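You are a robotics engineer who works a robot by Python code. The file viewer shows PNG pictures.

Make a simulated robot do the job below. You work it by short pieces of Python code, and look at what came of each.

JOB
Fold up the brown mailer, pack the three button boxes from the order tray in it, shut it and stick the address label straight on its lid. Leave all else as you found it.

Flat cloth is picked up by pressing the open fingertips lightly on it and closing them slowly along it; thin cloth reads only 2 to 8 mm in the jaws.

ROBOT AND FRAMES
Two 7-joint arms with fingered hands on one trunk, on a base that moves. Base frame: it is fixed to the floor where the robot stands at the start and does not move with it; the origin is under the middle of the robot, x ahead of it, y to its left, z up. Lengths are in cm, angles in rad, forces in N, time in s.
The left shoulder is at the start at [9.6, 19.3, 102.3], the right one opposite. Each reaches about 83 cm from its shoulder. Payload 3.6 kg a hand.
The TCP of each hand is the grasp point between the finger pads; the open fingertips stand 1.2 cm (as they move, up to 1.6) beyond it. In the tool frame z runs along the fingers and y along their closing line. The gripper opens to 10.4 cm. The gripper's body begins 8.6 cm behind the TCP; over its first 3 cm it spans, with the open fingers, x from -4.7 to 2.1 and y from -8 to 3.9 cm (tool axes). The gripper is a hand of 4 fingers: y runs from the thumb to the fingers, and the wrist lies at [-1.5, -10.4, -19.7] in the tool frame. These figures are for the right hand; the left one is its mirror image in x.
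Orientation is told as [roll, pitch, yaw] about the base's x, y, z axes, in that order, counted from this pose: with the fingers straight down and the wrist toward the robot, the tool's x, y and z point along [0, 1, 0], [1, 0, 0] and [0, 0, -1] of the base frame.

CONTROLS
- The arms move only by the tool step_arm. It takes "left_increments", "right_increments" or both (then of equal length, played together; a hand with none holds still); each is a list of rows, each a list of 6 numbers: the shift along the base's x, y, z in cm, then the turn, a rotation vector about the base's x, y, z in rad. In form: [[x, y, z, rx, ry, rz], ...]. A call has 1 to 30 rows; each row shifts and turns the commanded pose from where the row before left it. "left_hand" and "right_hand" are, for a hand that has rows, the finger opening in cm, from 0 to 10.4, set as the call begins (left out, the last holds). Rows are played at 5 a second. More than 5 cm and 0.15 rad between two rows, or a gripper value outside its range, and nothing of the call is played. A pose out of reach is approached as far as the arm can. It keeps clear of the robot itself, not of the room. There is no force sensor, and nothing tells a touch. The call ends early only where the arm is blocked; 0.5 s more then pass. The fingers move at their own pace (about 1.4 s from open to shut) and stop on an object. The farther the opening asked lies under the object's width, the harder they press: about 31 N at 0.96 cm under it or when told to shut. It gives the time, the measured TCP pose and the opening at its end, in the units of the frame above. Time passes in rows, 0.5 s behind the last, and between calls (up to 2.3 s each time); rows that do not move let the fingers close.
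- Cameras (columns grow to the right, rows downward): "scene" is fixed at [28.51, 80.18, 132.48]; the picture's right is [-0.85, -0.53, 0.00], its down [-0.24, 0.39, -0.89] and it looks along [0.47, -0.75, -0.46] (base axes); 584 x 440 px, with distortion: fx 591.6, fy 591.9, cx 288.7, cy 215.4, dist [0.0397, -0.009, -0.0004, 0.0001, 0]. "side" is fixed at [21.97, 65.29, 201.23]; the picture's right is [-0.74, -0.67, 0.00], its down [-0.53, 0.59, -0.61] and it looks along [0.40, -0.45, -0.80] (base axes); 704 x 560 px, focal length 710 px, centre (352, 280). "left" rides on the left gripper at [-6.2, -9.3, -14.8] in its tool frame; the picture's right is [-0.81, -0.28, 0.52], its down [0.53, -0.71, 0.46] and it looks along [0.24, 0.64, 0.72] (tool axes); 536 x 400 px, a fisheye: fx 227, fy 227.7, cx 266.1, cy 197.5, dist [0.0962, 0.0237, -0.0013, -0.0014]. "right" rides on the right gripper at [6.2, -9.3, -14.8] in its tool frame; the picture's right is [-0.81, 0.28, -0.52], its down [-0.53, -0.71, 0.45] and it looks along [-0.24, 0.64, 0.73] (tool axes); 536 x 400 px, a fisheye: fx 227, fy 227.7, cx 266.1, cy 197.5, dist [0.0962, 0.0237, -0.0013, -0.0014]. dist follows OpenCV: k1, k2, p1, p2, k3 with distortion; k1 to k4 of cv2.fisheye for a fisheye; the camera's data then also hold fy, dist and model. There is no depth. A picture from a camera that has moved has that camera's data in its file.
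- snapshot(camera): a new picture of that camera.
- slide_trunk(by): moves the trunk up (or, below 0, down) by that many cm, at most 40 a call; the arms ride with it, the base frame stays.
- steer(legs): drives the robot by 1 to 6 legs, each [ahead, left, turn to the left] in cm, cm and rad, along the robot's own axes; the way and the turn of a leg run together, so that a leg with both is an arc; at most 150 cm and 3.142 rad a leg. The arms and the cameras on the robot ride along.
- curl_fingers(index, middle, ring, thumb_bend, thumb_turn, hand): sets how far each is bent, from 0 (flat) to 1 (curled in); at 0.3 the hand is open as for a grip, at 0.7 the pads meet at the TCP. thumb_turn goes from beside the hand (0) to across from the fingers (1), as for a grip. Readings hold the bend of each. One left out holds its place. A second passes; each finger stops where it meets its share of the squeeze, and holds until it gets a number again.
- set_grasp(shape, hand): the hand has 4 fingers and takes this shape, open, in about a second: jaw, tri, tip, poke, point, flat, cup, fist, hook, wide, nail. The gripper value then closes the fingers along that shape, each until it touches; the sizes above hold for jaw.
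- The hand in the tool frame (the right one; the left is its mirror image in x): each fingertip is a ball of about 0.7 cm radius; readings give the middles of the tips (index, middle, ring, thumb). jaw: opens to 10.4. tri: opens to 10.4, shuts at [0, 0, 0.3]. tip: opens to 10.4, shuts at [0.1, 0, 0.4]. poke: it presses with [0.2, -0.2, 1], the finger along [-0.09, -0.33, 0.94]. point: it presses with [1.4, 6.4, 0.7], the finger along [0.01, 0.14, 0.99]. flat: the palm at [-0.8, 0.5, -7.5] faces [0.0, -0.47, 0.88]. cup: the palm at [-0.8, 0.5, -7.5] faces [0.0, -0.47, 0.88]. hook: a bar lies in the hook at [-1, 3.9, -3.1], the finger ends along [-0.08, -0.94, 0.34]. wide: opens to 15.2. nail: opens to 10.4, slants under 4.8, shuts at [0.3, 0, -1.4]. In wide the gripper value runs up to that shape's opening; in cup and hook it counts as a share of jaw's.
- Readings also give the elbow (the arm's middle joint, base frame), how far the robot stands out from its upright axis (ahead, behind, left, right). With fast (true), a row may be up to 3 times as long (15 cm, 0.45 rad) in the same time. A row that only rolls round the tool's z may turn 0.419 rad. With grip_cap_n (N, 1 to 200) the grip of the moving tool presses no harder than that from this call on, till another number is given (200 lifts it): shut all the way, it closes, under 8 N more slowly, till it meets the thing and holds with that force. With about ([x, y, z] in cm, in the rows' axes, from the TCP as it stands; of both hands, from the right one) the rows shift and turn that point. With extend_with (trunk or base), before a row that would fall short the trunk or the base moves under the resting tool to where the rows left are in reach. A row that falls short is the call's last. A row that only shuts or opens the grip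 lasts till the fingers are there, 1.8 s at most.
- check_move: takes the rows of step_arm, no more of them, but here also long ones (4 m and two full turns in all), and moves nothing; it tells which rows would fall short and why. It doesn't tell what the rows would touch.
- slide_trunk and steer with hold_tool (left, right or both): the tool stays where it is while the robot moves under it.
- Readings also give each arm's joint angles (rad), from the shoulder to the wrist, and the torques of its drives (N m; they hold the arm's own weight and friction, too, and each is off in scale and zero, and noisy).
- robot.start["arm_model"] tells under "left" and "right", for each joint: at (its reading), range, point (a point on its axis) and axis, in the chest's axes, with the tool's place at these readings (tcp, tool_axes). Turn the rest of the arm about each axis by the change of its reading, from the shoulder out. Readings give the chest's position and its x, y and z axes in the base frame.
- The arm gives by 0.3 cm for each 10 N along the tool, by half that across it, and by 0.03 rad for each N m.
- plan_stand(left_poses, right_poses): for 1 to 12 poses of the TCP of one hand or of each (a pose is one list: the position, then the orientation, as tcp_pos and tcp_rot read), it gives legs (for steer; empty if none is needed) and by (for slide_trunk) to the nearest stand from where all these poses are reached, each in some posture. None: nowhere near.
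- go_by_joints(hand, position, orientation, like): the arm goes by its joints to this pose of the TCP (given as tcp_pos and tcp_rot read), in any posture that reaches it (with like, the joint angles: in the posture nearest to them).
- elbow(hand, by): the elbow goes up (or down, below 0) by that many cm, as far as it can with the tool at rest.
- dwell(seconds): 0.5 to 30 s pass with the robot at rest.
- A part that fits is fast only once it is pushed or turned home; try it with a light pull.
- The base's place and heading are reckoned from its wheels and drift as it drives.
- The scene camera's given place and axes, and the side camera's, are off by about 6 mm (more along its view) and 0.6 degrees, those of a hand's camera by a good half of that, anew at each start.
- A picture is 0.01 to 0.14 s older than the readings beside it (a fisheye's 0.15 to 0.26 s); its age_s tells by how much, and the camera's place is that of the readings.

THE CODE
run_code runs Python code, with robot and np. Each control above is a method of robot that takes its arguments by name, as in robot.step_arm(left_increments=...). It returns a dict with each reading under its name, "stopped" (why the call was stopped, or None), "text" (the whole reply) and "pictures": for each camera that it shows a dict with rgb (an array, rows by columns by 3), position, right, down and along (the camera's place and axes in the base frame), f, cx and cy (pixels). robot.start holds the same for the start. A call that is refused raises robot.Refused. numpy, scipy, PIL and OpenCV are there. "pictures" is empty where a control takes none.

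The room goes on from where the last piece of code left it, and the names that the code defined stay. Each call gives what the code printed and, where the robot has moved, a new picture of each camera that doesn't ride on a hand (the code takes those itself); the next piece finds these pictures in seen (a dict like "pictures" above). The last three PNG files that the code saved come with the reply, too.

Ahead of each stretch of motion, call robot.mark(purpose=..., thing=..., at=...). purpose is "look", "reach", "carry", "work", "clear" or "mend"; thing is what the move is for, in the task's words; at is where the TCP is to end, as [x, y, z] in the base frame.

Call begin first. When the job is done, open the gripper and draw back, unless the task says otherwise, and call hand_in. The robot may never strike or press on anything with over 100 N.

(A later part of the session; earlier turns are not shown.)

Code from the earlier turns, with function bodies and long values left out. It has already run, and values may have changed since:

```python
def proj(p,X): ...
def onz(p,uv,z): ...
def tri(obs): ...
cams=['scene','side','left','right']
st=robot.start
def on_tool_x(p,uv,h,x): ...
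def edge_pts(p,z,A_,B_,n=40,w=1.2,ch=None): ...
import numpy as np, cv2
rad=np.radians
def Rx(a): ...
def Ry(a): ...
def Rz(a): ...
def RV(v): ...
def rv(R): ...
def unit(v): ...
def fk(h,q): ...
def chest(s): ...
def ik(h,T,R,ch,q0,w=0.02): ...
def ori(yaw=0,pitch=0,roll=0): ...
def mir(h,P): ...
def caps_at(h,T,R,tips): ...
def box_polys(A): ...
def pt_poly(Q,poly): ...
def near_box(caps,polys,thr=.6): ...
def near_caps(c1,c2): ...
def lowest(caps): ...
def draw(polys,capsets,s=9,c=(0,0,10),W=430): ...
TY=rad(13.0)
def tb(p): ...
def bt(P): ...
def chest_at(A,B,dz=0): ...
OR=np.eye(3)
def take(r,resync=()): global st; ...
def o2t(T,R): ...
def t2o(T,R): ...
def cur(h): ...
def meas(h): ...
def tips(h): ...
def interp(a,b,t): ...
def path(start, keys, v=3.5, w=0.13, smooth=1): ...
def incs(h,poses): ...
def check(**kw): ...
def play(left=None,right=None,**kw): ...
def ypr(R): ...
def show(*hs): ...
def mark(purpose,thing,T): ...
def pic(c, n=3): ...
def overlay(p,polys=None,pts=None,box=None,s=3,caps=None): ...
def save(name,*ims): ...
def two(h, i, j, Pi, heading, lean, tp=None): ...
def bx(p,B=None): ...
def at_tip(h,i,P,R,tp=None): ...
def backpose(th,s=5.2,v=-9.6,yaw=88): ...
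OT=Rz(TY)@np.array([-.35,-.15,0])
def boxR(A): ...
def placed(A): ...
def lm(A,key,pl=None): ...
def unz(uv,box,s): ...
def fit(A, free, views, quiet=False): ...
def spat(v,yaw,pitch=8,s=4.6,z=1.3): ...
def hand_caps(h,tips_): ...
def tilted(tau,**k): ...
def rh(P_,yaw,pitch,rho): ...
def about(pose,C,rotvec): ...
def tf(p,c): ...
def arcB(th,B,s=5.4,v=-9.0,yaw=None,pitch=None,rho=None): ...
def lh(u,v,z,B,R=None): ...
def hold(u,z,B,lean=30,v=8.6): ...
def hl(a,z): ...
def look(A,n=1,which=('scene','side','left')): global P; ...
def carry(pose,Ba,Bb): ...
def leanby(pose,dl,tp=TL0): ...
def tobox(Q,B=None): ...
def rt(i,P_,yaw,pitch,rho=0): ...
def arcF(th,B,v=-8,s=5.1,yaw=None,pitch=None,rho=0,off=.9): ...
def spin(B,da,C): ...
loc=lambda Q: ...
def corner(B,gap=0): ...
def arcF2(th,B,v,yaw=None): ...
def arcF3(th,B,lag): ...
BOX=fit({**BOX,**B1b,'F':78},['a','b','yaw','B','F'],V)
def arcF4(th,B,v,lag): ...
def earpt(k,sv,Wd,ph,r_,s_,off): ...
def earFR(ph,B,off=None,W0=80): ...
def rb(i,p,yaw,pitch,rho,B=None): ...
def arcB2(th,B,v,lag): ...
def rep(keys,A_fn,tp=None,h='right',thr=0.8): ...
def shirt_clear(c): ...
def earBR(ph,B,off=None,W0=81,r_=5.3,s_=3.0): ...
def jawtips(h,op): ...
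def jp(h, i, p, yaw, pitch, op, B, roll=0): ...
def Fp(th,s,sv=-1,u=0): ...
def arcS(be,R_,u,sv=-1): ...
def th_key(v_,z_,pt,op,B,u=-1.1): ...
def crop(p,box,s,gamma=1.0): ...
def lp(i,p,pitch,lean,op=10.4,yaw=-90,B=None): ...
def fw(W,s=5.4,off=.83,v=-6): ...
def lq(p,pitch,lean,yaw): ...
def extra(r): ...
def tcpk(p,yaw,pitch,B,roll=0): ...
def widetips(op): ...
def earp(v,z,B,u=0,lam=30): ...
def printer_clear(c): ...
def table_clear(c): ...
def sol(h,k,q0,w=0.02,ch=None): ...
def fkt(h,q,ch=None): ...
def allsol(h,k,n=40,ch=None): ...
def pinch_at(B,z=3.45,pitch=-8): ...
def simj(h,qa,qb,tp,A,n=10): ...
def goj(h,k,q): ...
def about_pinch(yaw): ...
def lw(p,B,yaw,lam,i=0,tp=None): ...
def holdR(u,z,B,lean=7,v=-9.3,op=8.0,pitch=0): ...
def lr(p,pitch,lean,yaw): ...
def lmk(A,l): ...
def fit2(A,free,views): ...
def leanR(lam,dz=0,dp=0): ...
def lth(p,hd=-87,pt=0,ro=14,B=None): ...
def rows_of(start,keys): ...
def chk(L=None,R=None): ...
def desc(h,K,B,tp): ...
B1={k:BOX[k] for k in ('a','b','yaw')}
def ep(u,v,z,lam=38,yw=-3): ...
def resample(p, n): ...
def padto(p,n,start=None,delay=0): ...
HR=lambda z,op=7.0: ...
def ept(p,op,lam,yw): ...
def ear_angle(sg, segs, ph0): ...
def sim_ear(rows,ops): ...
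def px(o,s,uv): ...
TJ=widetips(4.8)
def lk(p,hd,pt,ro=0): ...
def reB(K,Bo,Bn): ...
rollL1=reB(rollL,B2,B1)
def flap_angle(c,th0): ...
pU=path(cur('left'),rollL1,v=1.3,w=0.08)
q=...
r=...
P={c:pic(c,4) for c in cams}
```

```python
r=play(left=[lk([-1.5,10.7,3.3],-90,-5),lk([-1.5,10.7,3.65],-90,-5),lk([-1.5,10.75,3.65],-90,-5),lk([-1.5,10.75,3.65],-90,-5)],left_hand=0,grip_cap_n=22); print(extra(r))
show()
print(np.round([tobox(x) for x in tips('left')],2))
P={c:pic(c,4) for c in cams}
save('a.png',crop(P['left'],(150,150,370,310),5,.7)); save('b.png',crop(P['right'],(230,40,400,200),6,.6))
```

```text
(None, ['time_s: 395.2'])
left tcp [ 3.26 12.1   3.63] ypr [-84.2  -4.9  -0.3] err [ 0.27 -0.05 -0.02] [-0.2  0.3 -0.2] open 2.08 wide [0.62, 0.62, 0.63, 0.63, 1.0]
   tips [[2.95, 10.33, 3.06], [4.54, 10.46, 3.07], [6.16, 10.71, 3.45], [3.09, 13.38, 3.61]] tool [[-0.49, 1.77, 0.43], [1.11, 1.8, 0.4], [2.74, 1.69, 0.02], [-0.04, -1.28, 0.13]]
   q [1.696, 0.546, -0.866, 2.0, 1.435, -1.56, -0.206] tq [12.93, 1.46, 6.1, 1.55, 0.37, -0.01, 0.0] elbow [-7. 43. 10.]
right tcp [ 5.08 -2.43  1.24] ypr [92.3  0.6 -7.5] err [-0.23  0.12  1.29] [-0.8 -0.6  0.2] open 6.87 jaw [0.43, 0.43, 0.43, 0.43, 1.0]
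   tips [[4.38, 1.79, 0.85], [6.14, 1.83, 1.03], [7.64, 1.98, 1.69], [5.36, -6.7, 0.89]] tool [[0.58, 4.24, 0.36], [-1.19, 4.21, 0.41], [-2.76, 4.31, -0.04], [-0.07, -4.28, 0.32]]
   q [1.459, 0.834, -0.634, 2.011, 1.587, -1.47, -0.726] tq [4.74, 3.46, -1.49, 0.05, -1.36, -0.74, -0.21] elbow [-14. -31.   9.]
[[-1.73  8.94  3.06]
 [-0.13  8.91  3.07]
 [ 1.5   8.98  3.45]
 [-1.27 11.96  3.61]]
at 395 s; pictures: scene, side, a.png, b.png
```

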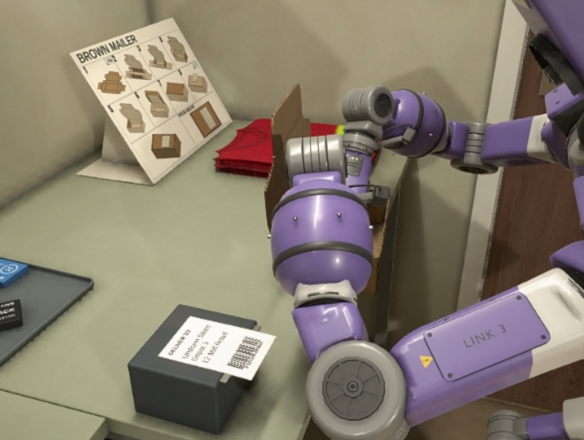

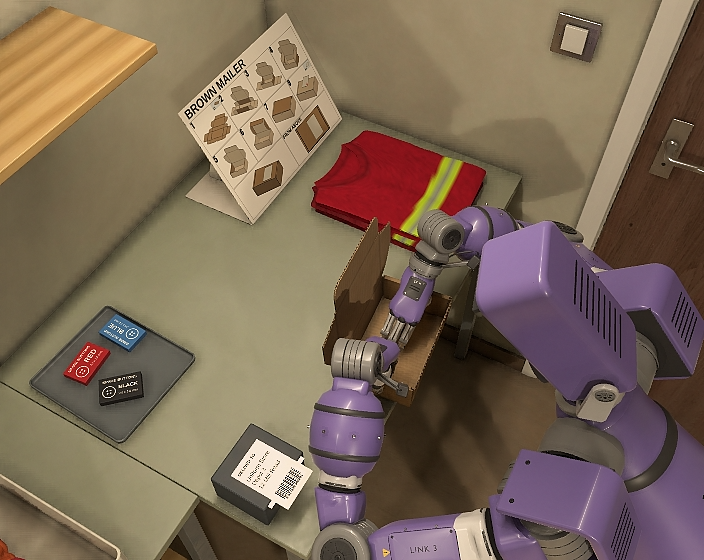

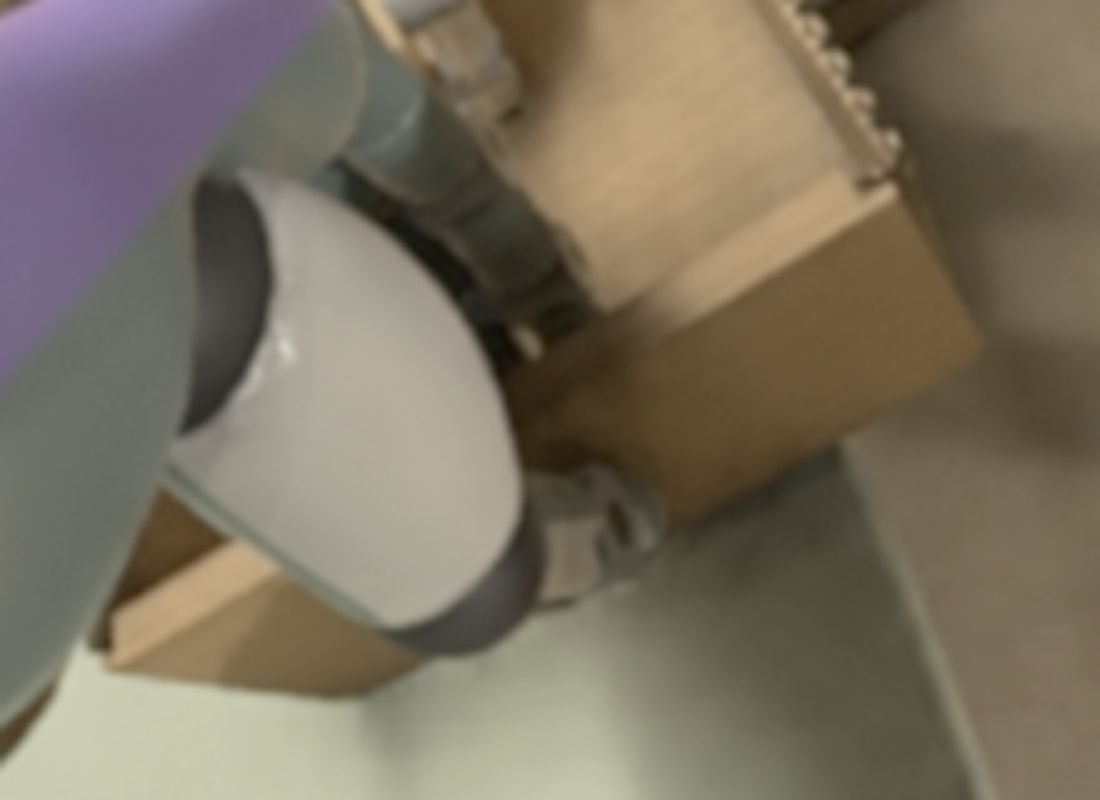

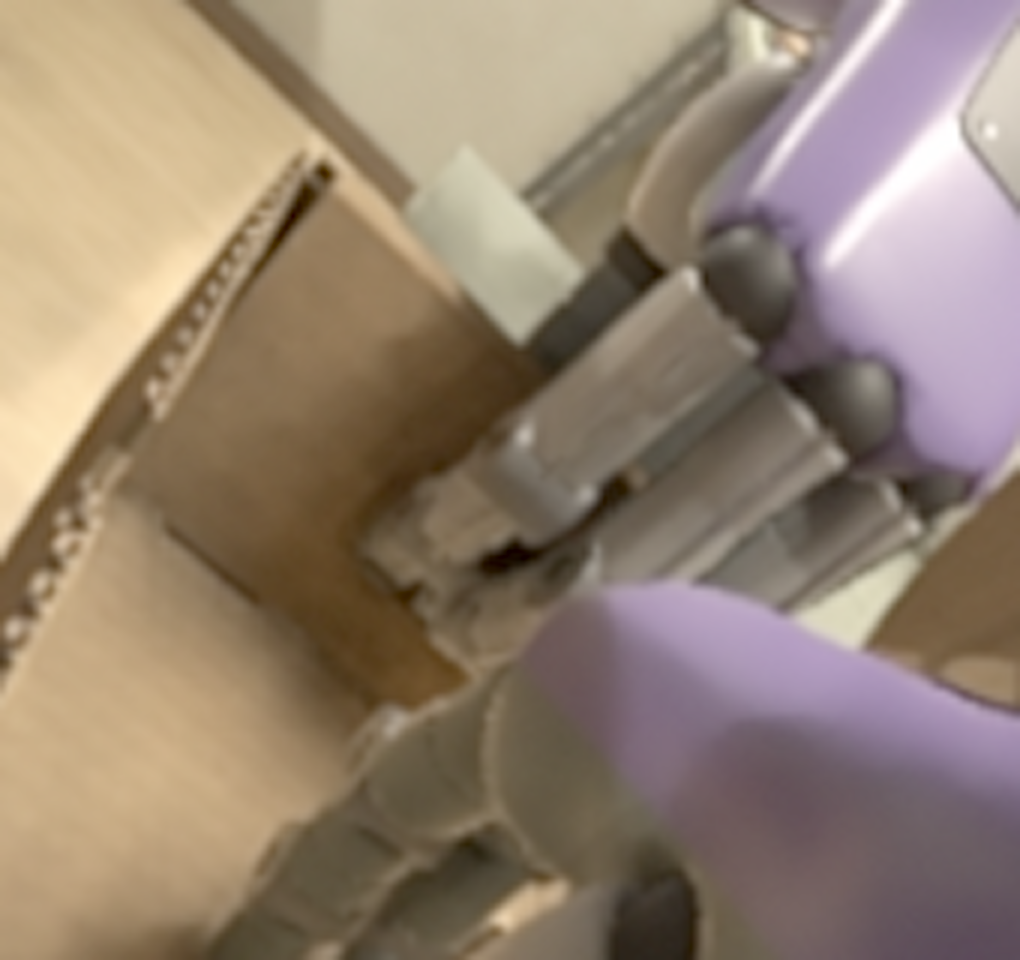

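```python
for uv in [(165,520),(258,605)]: print('tab',np.round(tobox(onz(P['right'],px((230,40),6,uv),0.2)[0]),2))
for nm,a_,b_ in [('inner top front',(847,177),(338,192)),('outer top front',(893,192),(322,152))]:
    X,e=tri([(P['left'],px((150,150),5,a_)),(P['right'],px((230,40),6,b_))]); print(nm,np.round(tobox(X),2),e)
for nm,uv,z in [('outer bottom front',(985,352),0.05),('outer bottom back',(362,696),0.05),('outer top back',(110,665),6.75),('inner top back',(112,618),6.8),('outer top front',(893,192),6.75),('inner top front',(847,177),6.8)]: print(nm,np.round(tobox(onz(P['left'],px((150,150),5,uv),z)[0]),2))
print(np.round(tobox(P['left']['position']),1),np.round(tobox(P['right']['position']),1))
P={c:pic(c,10) for c in ['left','right','side','scene']}
save('a.png',crop(P['left'],(295,165,355,225),16,.8)); save('b.png',crop(P['right'],(240,55,320,155),10,.7))
```

```text
tab [-5.23  8.88  0.2 ]
tab [-2.78  8.69  0.2 ]
inner top front [-6.96 10.8   6.49] [array([-0.6,  0.3]), array([-0.3, -0.3])]
outer top front [-7.46 11.43  6.6 ] [array([ 1.1, -0.6]), array([0.5, 0.5])]
outer bottom front [-7.36 11.32  0.05]
outer bottom back [ 6.82 11.22  0.05]
outer top back [ 6.72 11.43  6.75]
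inner top back [ 6.47 10.71  6.8 ]
outer top front [-7.38 11.51  6.75]
inner top front [-7.   10.99  6.8 ]
[-7.2 18.7 19.1] [ -9.6 -12.9  15. ]
at 395 s; pictures: a.png, b.png
```

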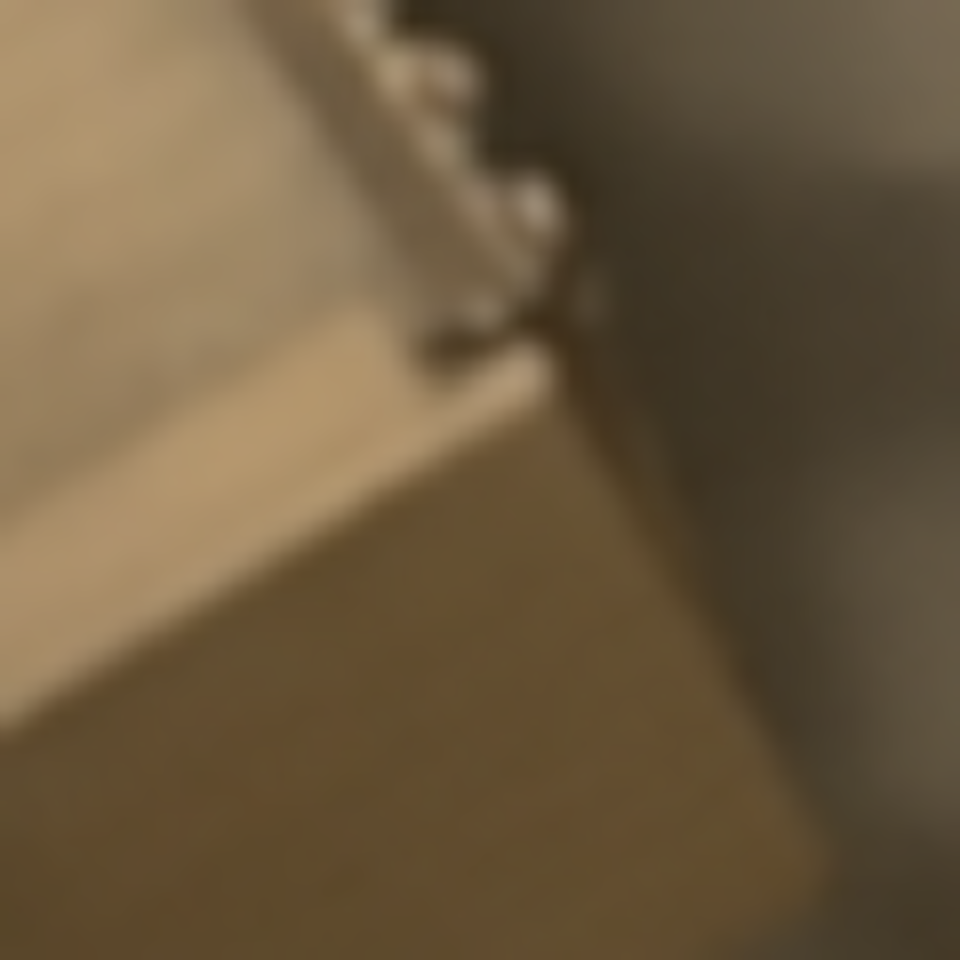

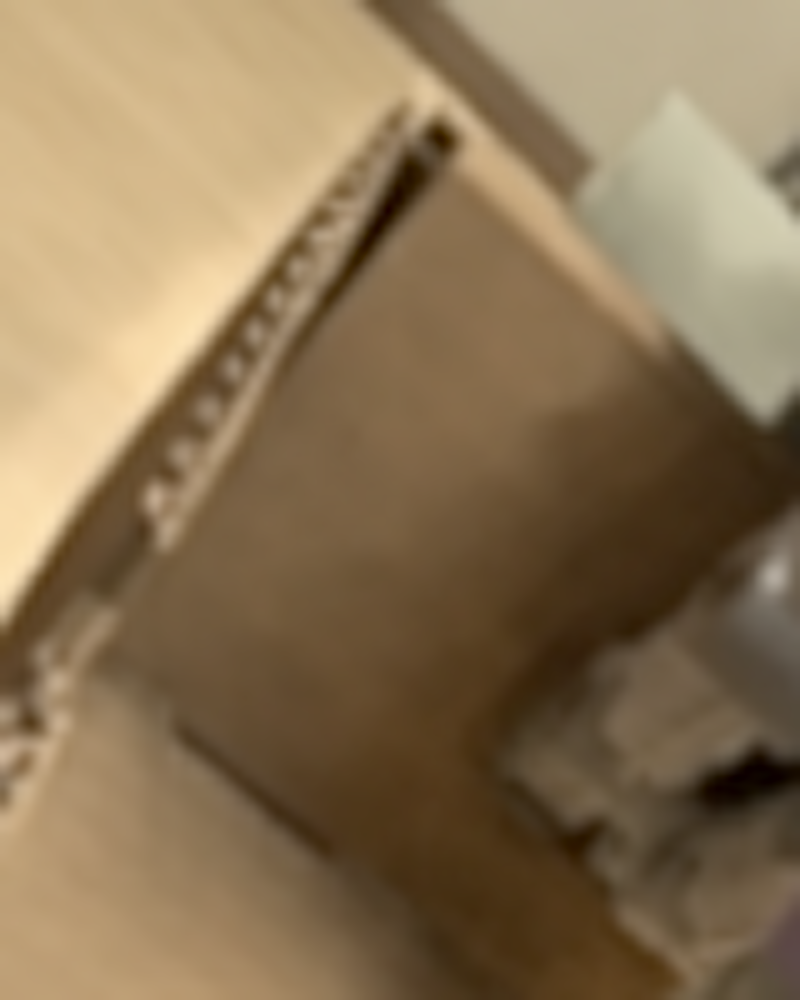

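```python
Tc,Rc=cur('left'); th=np.array(st['left_fingertips'][3]); pv=Tc+Rc@th
uax=Rz(rad(B1['yaw']))@np.array([1.,0,0])
def pitL(dp,dz=0,dv=0):
    R=RV(-uax*rad(dp))@Rc; return pv-R@th+[0,0,dz]+Rz(rad(B1['yaw']))@np.array([0,dv,0]),R
print(np.round(ypr(pitL(10)[1]),1))
rows=[pitL(3,0.05),pitL(6,0.1,0.05),pitL(9,0.1,0.15),pitL(12,0.1,0.25),pitL(12,0.1,0.3),pitL(12,0.1,0.3)]
mark('work','press the left inner wall out against the ears',rows[-1][0])
r=play(left=rows,left_hand=0,grip_cap_n=200); print(extra(r))
show()
print(np.round([tobox(x) for x in tips('left')],2))
P={c:pic(c,4) for c in cams}
save('a.png',crop(P['left'],(150,150,370,310),5,.7)); save('b.png',crop(P['right'],(230,40,400,200),6,.6))
```

```text
[-84.   5.   0.]
(None, ['time_s: 396.7'])
left tcp [ 3.28 12.55  3.86] ypr [-84.2   6.7  -0.2] err [ 0.33  0.06 -0.15] [ 0.3  0.2 -0.2] open 0.82 wide [0.68, 0.68, 0.67, 0.67, 1.0]
   tips [[2.67, 11.47, 3.59], [4.62, 11.5, 3.7], [6.12, 11.66, 4.0], [3.13, 13.18, 3.64]] tool [[-0.72, 0.97, 0.39], [1.22, 1.15, 0.29], [2.73, 1.18, -0.01], [-0.09, -0.67, 0.15]]
   q [1.56, 0.639, -0.745, 2.051, 1.497, -1.403, -0.312] tq [13.8, 1.3, 7.59, 2.21, 0.46, 1.03, 0.12] elbow [-10.  47.   8.]
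right tcp [ 5.04 -2.57  1.37] ypr [92.3  1.  -7.4] err [-0.27 -0.02  1.42] [-0.4 -0.5  0.2] open 6.88 jaw [0.43, 0.43, 0.43, 0.43, 1.0]
   tips [[4.33, 1.61, 1.1], [6.1, 1.69, 1.19], [7.59, 1.83, 1.84], [5.39, -6.95, 0.93]] tool [[0.58, 4.2, 0.27], [-1.19, 4.21, 0.41], [-2.76, 4.31, -0.04], [-0.13, -4.39, 0.39]]
   q [1.456, 0.836, -0.63, 2.009, 1.593, -1.466, -0.733] tq [4.51, 2.9, -2.11, 0.22, -1.56, -0.88, -0.15] elbow [-15. -31.   9.]
[[-1.89 10.11  3.59]
 [ 0.05  9.93  3.7 ]
 [ 1.56  9.93  4.  ]
 [-1.25 11.76  3.64]]
at 397 s; pictures: scene, side, a.png, b.png
```

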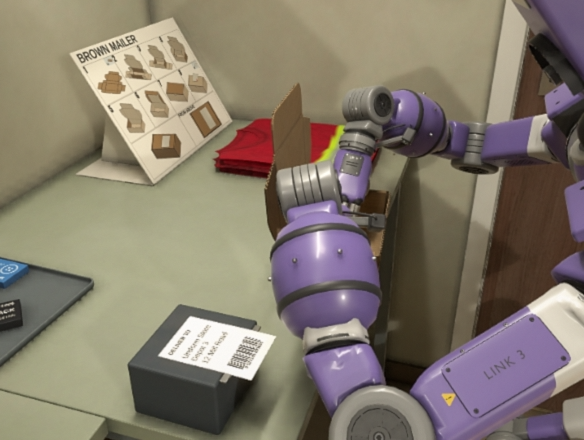

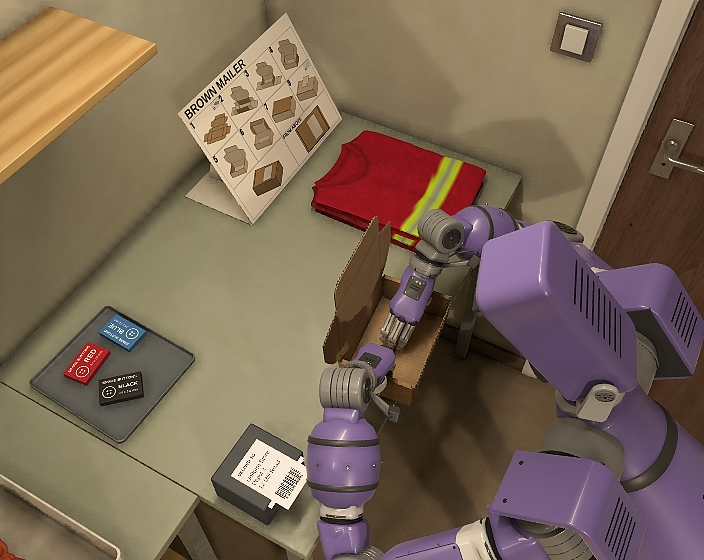

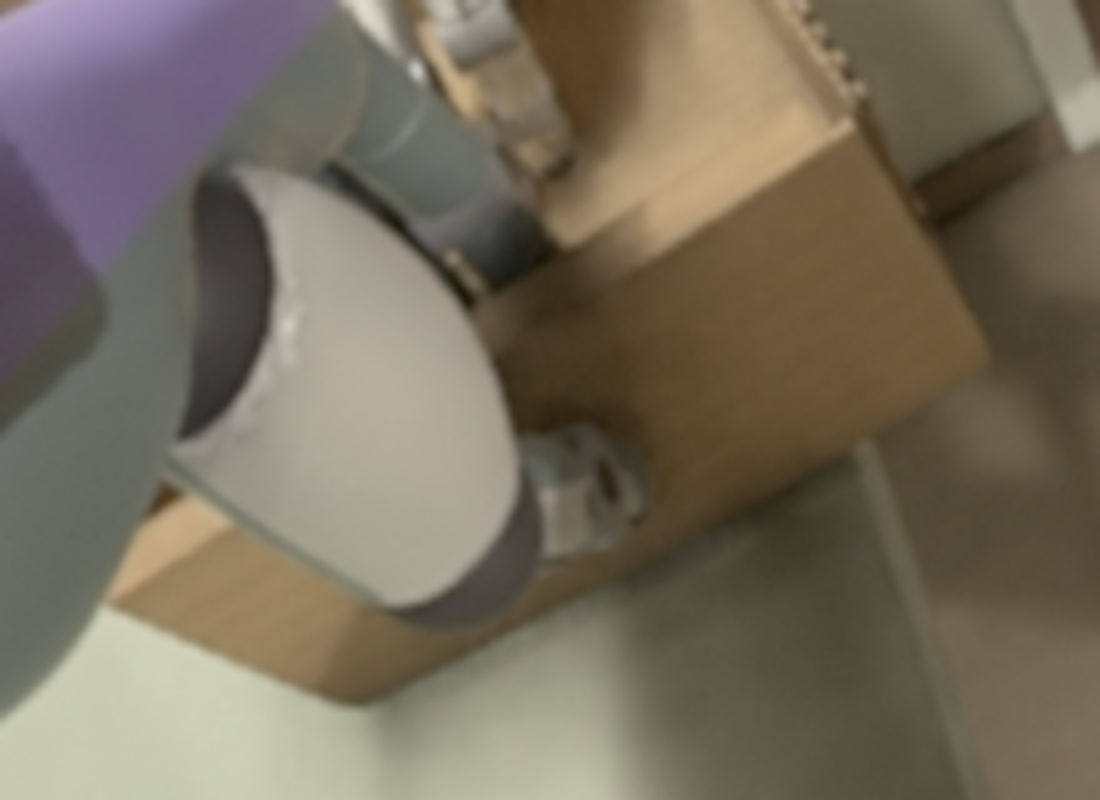

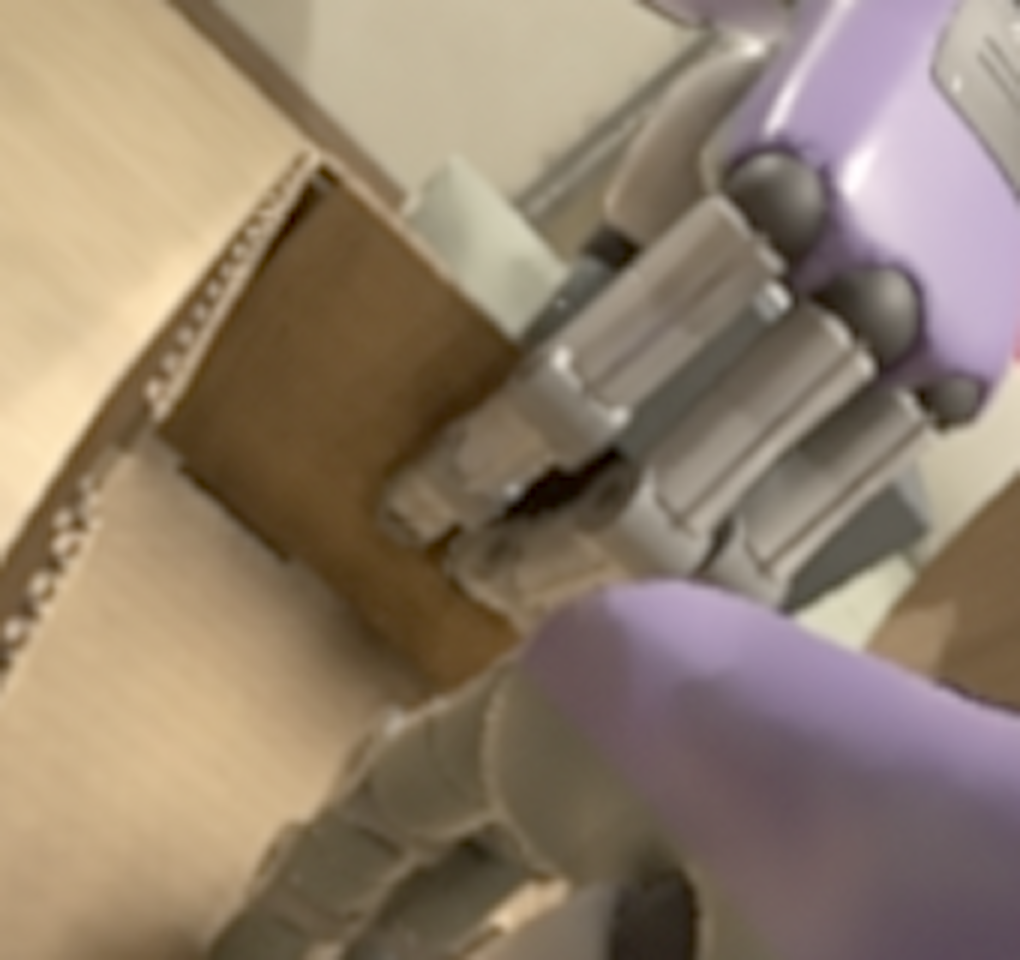

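```python
BOX.update(B=86,F=85,lid=2); pl=placed(BOX)
TLp=np.array(st['left_fingertips']); TcL,RcL=cur('left'); pivL=TcL+RcL@((TLp[0]+TLp[3])/2)
vax=Rz(rad(B1['yaw']))@np.array([0,1.,0]); print(np.round(tobox(pivL),2))
def leanL(lam,dp=0,dz=0):
    R=RV(-vax*rad(lam))@RV(-uax*rad(dp))@RcL
    return pivL-R@((TLp[0]+TLp[3])/2)+[0,0,dz],R
TRn=np.array([[0.66,1.15,0.5],[-1.07,1.2,0.47],[-2.8,1.3,0.0],[0.0,-1.31,0.32]])
def rth(p,hd=87,pt=3,ro=-14): return at_tip('right',3,bx(p,B1),ori(hd+B1['yaw'],pt,ro),TRn)
kl=leanL(32,-8,-0.9); print(np.round(ypr(kl[1]),1),np.round([tobox(kl[0]+kl[1]@t) for t in TLp],1).tolist())
cL=caps_at('left',kl[0]+[0,0,.5],kl[1],TLp); print(near_box(cL,{n:pl[n] for n in('F','dL','lid')},1.5),printer_clear(cL))
for u in (2.3,2.8):
  for ro in (-14,-11):
    k=rth([u,11.0,7.4],87,3,ro); c=caps_at('right',k[0],k[1],TRn); print(u,ro,near_caps(c,cL),near_box(c,{n:pl[n] for n in('B','dL','lid','tuck')},2.0))
kR=[HR(2.0),tcpk([-0.3,-2.5,6.0],90,2,B1,-9),tcpk([0.8,3,10.3],88,4,B1,-12),rth([2.4,8,9.7],87,4,-13),rth([2.6,11.0,8.4],87,3,-13)]
pR=path(cur('right'),kR,v=2.4); nl=6
pL=[leanL(32*s,-8*s,-0.9*min(1,1.6*s)) for s in (lambda t:0.5*t+0.5*t*t*(3-2*t))(np.arange(1,nl+2)/(nl+1))]
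n=len(pR)+nl; pR=padto(pR,n,cur('right'),nl); pL=padto(pL,n)
for i,(a_,b_) in enumerate(zip(pL,pR)):
    op=7 if i<=nl+1 else max(1,7-1.5*(i-nl-1)); c2=caps_at('right',b_[0],b_[1],jawtips('right',op)); c1=caps_at('left',a_[0],a_[1],TLp)
    if i>=nl: print(i,np.round(tobox(b_[0]),1),near_caps(c1,c2),near_box(c2,pl,1.0))
print(chk(pL+[pL[-1]],pR+[rth([2.6,10.9,5.6],87,3,-13)]))
```

```text
[-1.9  10.9   3.77]
[-83.4  -0.8  32. ] [[-2.1, 10.1, 2.6], [-0.5, 9.9, 3.7], [0.6, 9.9, 4.8], [-1.7, 11.7, 3.1]]
{} (17.0, 'flange')
2.3 -14 (1.3, 'thumb1', 'palm') {('ring2', 'dL'): 1.9}
2.3 -11 (1.4, 'thumb2', 'ring2') {('ring2', 'dL'): 1.9}
2.8 -14 (1.7, 'thumb1', 'palm') {('ring2', 'dL'): 1.4}
2.8 -11 (1.7, 'thumb2', 'ring2') {('ring1', 'dL'): 1.8, ('ring2', 'dL'): 1.4}
6 [-0.7 -4.1  0.5] (4.4, 'middle1', 'middle1') {('index2', 'base'): -0.7, ('middle2', 'base'): -0.5, ('ring2', 'base'): 0.1, ('thumb2', 'base'): -0.7}
7 [-0.7 -3.9  2.2] (3.9, 'middle1', 'middle1') {('index2', 'base'): 1.0, ('thumb2', 'base'): 0.9}
8 [-0.5 -3.3  4.2] (3.6, 'ring1', 'middle1') {}
9 [-0.3 -2.2  5.9] (3.4, 'ring1', 'middle1') {}
10 [ 0.1 -0.7  7.4] (3.1, 'ring1', 'middle1') {}
11 [0.4 1.2 8.9] (2.8, 'ring1', 'index1') {}
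12 [0.8 3.1 9.9] (2.0, 'palm', 'index1') {}
13 [ 1.3  5.1 10.2] (1.4, 'ring1', 'index2') {}
14 [ 1.9  7.2 10.2] (1.8, 'ring1', 'index2') {}
15 [ 2.3  9.1 10. ] (2.2, 'ring1', 'thumb2') {}
16 [ 2.5 10.8  9.4] (2.3, 'palm', 'thumb1') {}
17 [ 2.6 11.9  8.9] (2.2, 'palm', 'thumb1') {}
18 [ 2.6 12.3  8.8] (2.1, 'palm', 'thumb1') {('thumb2', 'oL'): 0.9, ('thumb2', 'iL'): 1.0}
['every row is in reach']
at 397 s; pictures: scene, side
```

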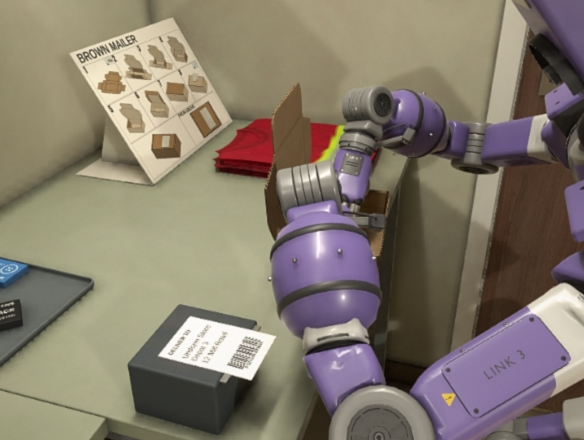

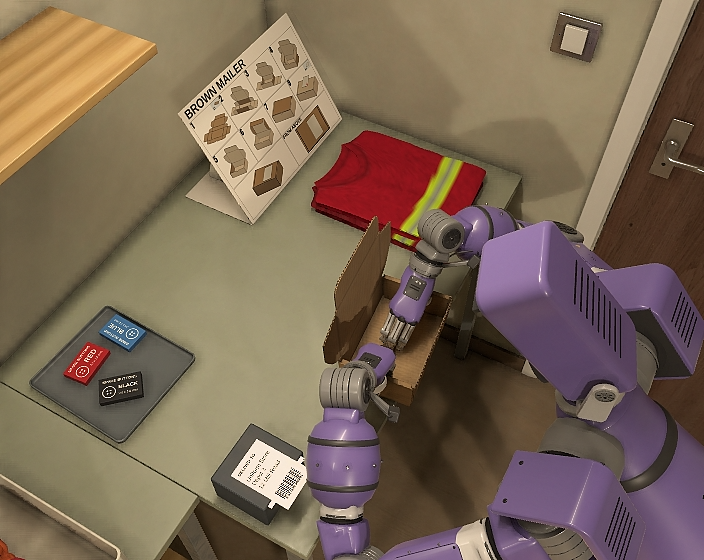

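```python
mark('work','hold the left inner wall against the ears',pL[-1][0])
r=play(left=pL[:nl+1],grip_cap_n=14); print(extra(r))
mark('reach','top of the mailer\'s left wall',pR[-1][0])
r=play(right=pR[nl:nl+2]); print(extra(r))
r=play(right=pR[nl+2:],right_hand=1.0,grip_cap_n=200); print(extra(r)); show()
print(np.round([tobox(x) for x in tips('left')],2)); print(np.round([tobox(x) for x in tips('right')],2))
P={c:pic(c,6) for c in cams}
save('a.png',crop(P['right'],(136,180,336,330),5,0.6)); save('b.png',crop(P['left'],(190,140,290,240),10,0.5))
```

```text
(None, ['time_s: 398.3'])
(None, ['time_s: 399.1'])
(None, ['time_s: 401.6'])
left tcp [ 3.03 12.41  3.65] ypr [-83.6  -0.7  31.7] err [ 0.27 -0.01  0.34] [-0.2  0.2 -0.1] open 0.94 wide [0.69, 0.69, 0.68, 0.67, 1.0]
   tips [[2.75, 11.31, 3.1], [4.05, 11.56, 4.0], [5.4, 11.63, 5.19], [3.01, 13.42, 3.58]] tool [[-0.62, 1.07, 0.25], [0.97, 0.96, 0.18], [2.75, 1.02, -0.12], [0.04, -1.0, 0.12]]
   q [1.555, 0.663, -0.902, 2.431, 0.885, -1.428, -0.202] tq [9.46, 2.09, 4.54, 1.46, -0.25, 0.43, -0.03] elbow [-10.  47.   8.]
right tcp [ 6.69 14.03  9.01] ypr [ 93.2   2.5 -13.1] err [-0.21 -0.09  0.23] [-0.5 -0.1  0.1] open 0.94 jaw [0.66, 0.66, 0.66, 0.66, 1.0]
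   tips [[6.13, 15.18, 8.58], [7.79, 15.33, 8.96], [9.32, 15.55, 9.66], [6.86, 12.78, 8.74]] tool [[0.6, 1.16, 0.36], [-1.11, 1.24, 0.37], [-2.77, 1.4, 0.04], [-0.04, -1.27, 0.23]]
   q [1.777, 0.396, -0.826, 1.929, 1.365, -1.494, -0.393] tq [13.14, -1.13, 3.93, 2.63, -0.13, 0.84, 0.1] elbow [ -5. -19.  11.]
[[-1.82  9.94  3.1 ]
 [-0.51 10.05  4.  ]
 [ 0.85  9.98  5.19]
 [-1.34 12.01  3.58]]
[[ 1.94 13.43  8.58]
 [ 3.61 13.41  8.96]
 [ 5.15 13.46  9.66]
 [ 2.41 10.96  8.74]]
at 402 s; pictures: scene, side, a.png, b.png
```

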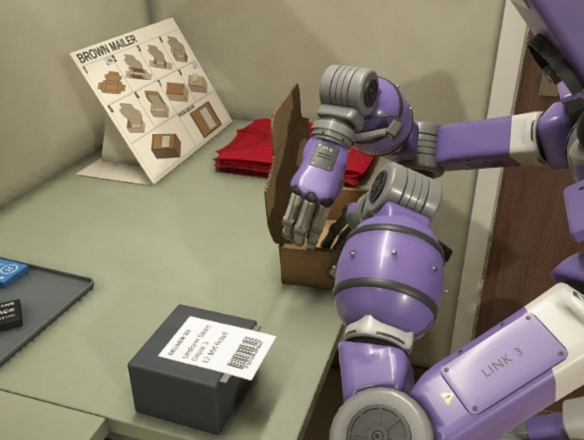

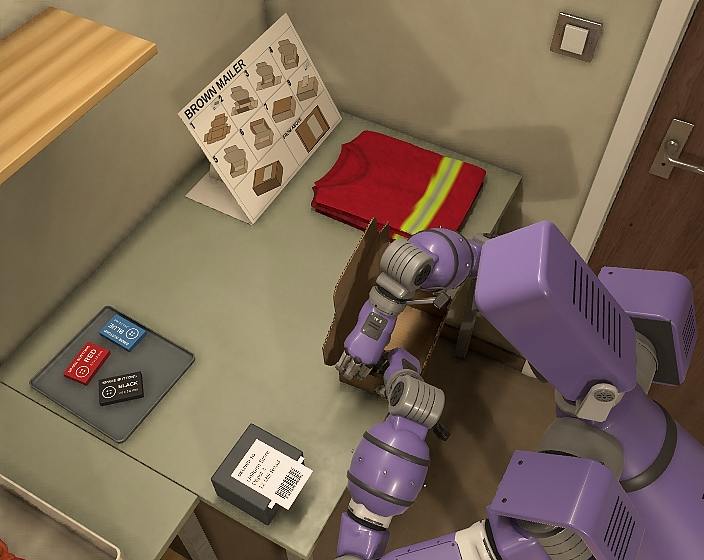

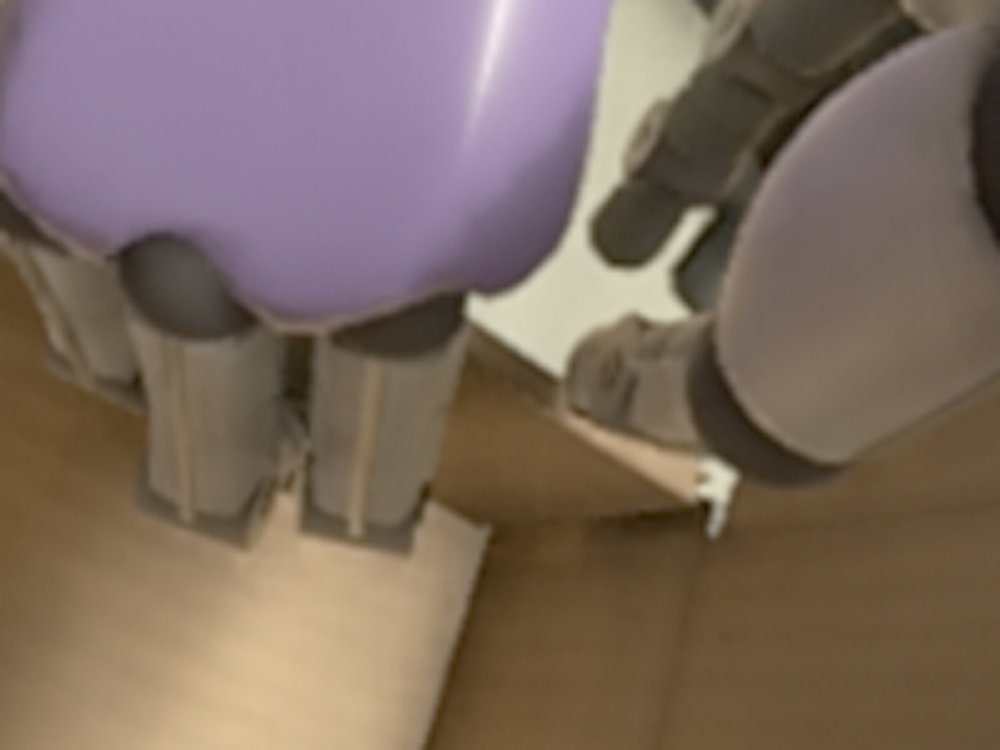

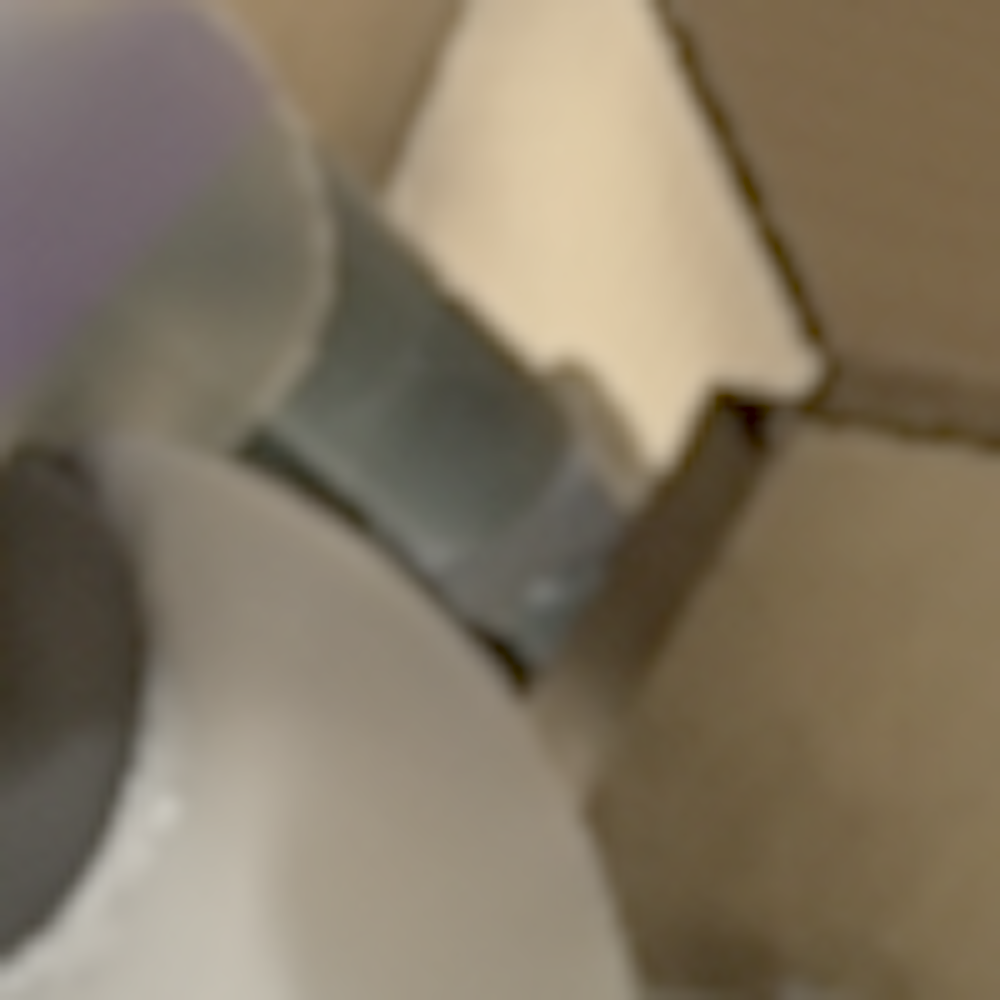

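```python
for nm,uv in [('inner',(470,357)),('inner',(690,500)),('outer',(475,322)),('outer',(555,378))]:
    print(nm,[np.round(tobox(onz(P['right'],px((136,180),5,uv),z)[0]),2).tolist() for z in (6.8,7.05)])
```

```text
inner [[1.09, 10.89, 6.8], [0.95, 10.76, 7.05]]
inner [[6.45, 10.8, 6.8], [6.21, 10.67, 7.05]]
outer [[0.96, 11.48, 6.8], [0.82, 11.34, 7.05]]
outer [[2.79, 11.43, 6.8], [2.62, 11.29, 7.05]]
at 402 s; pictures: none, as the robot has not moved
```

```python
k=rth([2.6,11.05,5.65],87,3,-13)
mark('work','press the top of the left wall down',k[0])
r=play(left=[cur('left')],grip_cap_n=9)
pR=path(cur('right'),[(*rth([2.6,11.1,7.3],87,3,-13),0.6),(*k,0.4)],v=0.4)
r=play(right=pR); print(extra(r)); show('right')
print(np.round([tobox(x) for x in tips('left')],2)); print(np.round([tobox(x) for x in tips('right')],2))
tz=tobox(tips('right')[3])
if tz[2]>7.2:
    r=play(left=[cur('left')]*2,grip_cap_n=28); print(extra(r)); show()
    print(np.round([tobox(x) for x in tips('left')],2)); print(np.round([tobox(x) for x in tips('right')],2))
P={c:pic(c,6) for c in cams}
save('a.png',crop(P['right'],(136,180,336,330),5,0.6)); save('b.png',crop(P['left'],(190,140,290,240),10,0.5))
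```

```text
(None, ['time_s: 404.4'])
right tcp [ 6.7  14.02  7.79] ypr [ 93.1   2.6 -13.9] err [-0.19 -0.15  1.76] [-0.3 -0.9  0. ] open 1.03 jaw [0.66, 0.66, 0.66, 0.65, 1.0]
   tips [[6.14, 15.17, 7.35], [7.8, 15.32, 7.76], [9.32, 15.53, 8.48], [6.96, 12.98, 7.68]] tool [[0.6, 1.16, 0.36], [-1.11, 1.24, 0.37], [-2.77, 1.4, 0.04], [-0.18, -1.05, 0.11]]
   q [1.744, 0.405, -0.84, 1.948, 1.332, -1.468, -0.401] tq [3.89, 0.01, -4.73, -1.12, -0.52, -1.46, 0.01] elbow [ -5. -19.  11.]
[[-1.75 10.12  2.69]
 [-0.33 10.01  3.82]
 [ 0.96 10.03  5.  ]
 [-1.33 12.13  3.23]]
[[ 1.95 13.42  7.35]
 [ 3.62 13.4   7.76]
 [ 5.15 13.44  8.48]
 [ 2.54 11.16  7.68]]
(None, ['time_s: 405.3'])
left tcp [ 3.01 12.52  3.54] ypr [-83.5  -0.9  31.9] err [0.26 0.09 0.23] [ 0.   0.1 -0.1] open 0.6 wide [0.68, 0.7, 0.69, 0.67, 1.0]
   tips [[2.46, 11.5, 2.54], [4.18, 11.77, 3.97], [5.4, 11.82, 5.0], [2.95, 13.47, 3.4]] tool [[-1.09, 0.96, 0.49], [1.15, 0.87, 0.2], [2.73, 0.94, -0.04], [-0.04, -0.95, 0.16]]
   q [1.552, 0.665, -0.902, 2.429, 0.88, -1.424, -0.206] tq [9.08, 0.96, 3.81, 2.08, 0.52, 0.24, 0.33] elbow [-11.  47.   8.]
right tcp [ 6.7  14.07  7.91] ypr [ 92.9   2.4 -14. ] err [-0.19 -0.1   1.88] [-0.5 -1.  -0.1] open 1.04 jaw [0.66, 0.66, 0.66, 0.65, 1.0]
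   tips [[6.15, 15.22, 7.47], [7.8, 15.37, 7.87], [9.33, 15.58, 8.6], [6.97, 12.82, 7.59]] tool [[0.6, 1.16, 0.36], [-1.11, 1.24, 0.37], [-2.77, 1.4, 0.04], [-0.13, -1.27, 0.31]]
   q [1.749, 0.403, -0.841, 1.946, 1.33, -1.471, -0.401] tq [2.62, 0.44, -5.57, -0.82, -0.27, -1.84, 0.03] elbow [ -5. -20.  10.]
[[-2.1  10.16  2.54]
 [-0.35 10.24  3.97]
 [ 0.86 10.17  5.  ]
 [-1.4  12.06  3.4 ]]
[[ 1.96 13.47  7.47]
 [ 3.63 13.44  7.87]
 [ 5.16 13.49  8.6 ]
 [ 2.53 11.    7.59]]
at 405 s; pictures: scene, side, a.png, b.png
```

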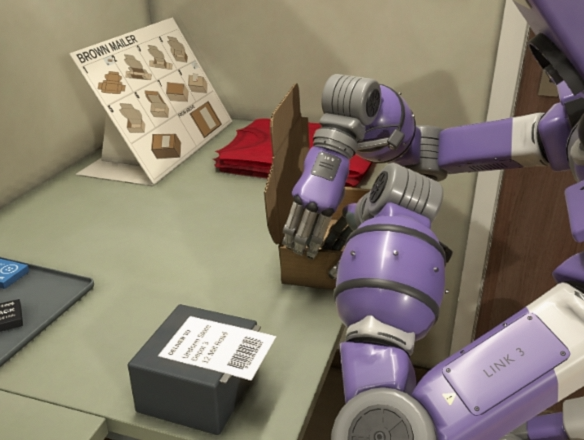

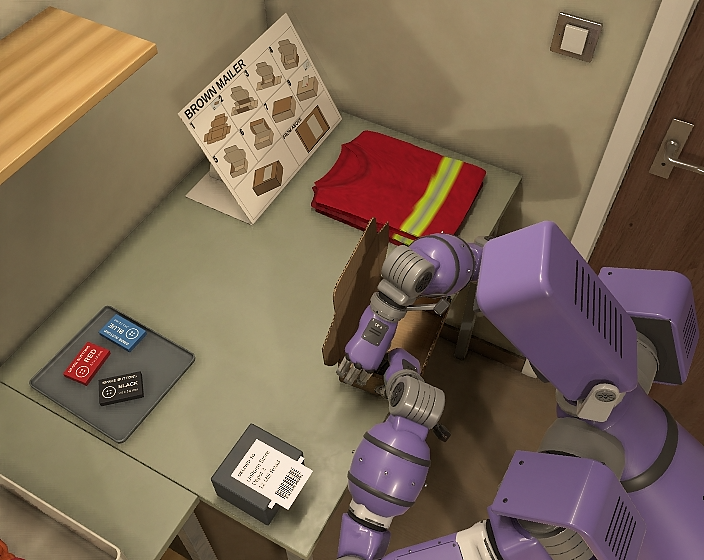

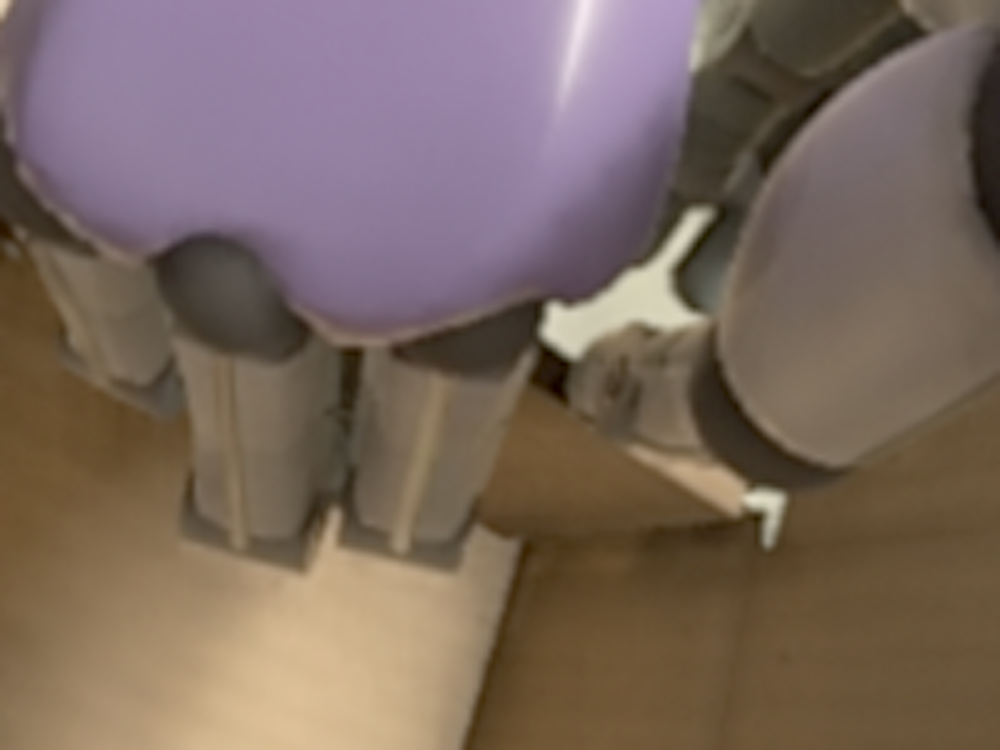

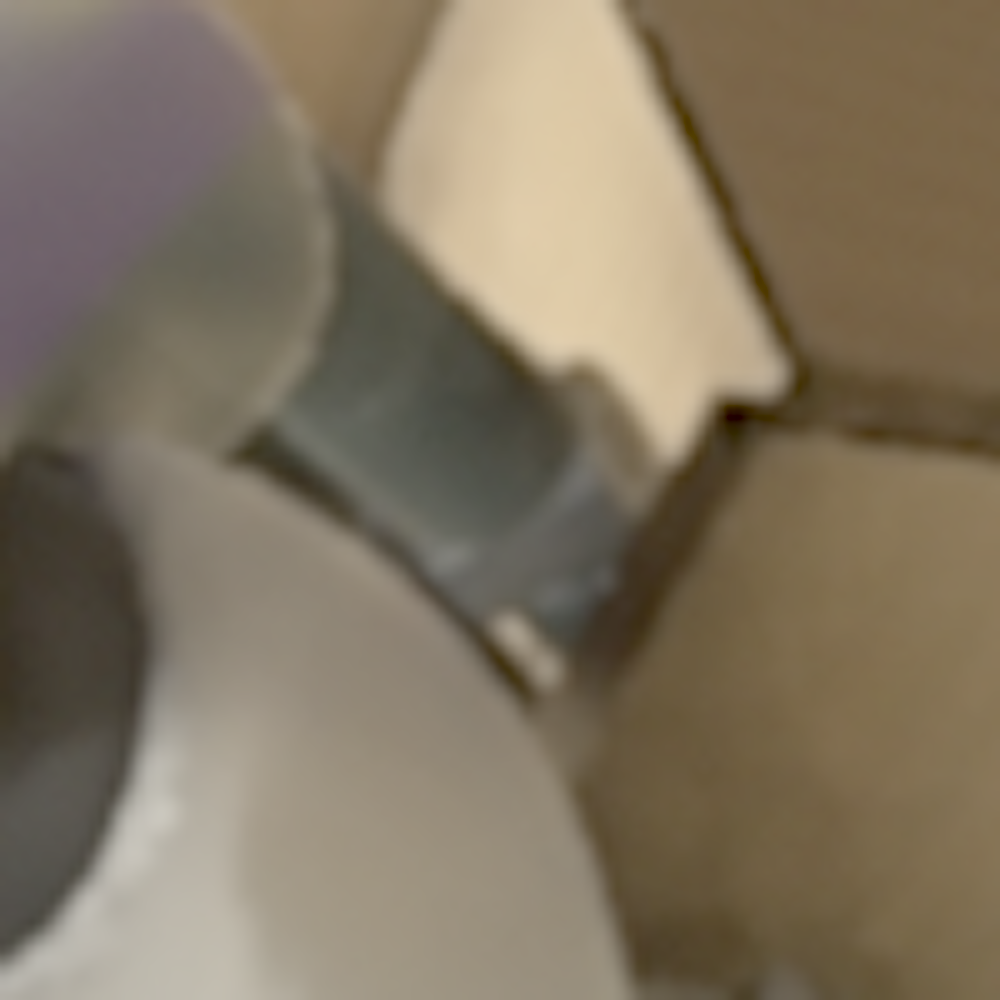

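```python
P={c:pic(c,10) for c in ['scene','side']}
print('TY',TY,'OT',OT,'OR',OR)
save('a.png',crop(P['side'],(20,295,200,450),6,.8))
save('b.png',crop(P['scene'],(0,240,110,370),8,.8))
def topt(p,z,a0,a1,b0,b1,s=25):
    xs=np.arange(a1,a0,-1/s); ys=np.arange(b1,b0,-1/s); Y,X=np.meshgrid(ys,xs)
    uv=proj(p,np.c_[X.ravel(),Y.ravel(),np.full(X.size,z)]).astype(np.float32)
    im=cv2.remap(np.array(p['rgb']).astype(np.uint8),uv[:,0].reshape(X.shape),uv[:,1].reshape(X.shape),cv2.INTER_CUBIC).copy()
    for x in np.arange(np.ceil(a0/5)*5,a1,5):
        r_=int((a1-x)*s); cv2.line(im,(0,r_),(12,r_),(255,255,0),1); cv2.putText(im,'%g'%x,(14,r_+5),0,.5,(255,255,0),1)
    for y in np.arange(np.ceil(b0/5)*5,b1,5):
        c_=int((b1-y)*s); cv2.line(im,(c_,0),(c_,12),(255,255,0),1); cv2.putText(im,'%g'%y,(c_-8,26),0,.5,(255,255,0),1)
    return im
save('c.png',topt(P['side'],2.2,38,66,17,47,30))
```

```text
TY 0.22689280275926285 OT [-0.30728686 -0.22488838  0.        ] OR [[1. 0. 0.]
 [0. 1. 0.]
 [0. 0. 1.]]
at 405 s; pictures: a.png, b.png, c.png
```

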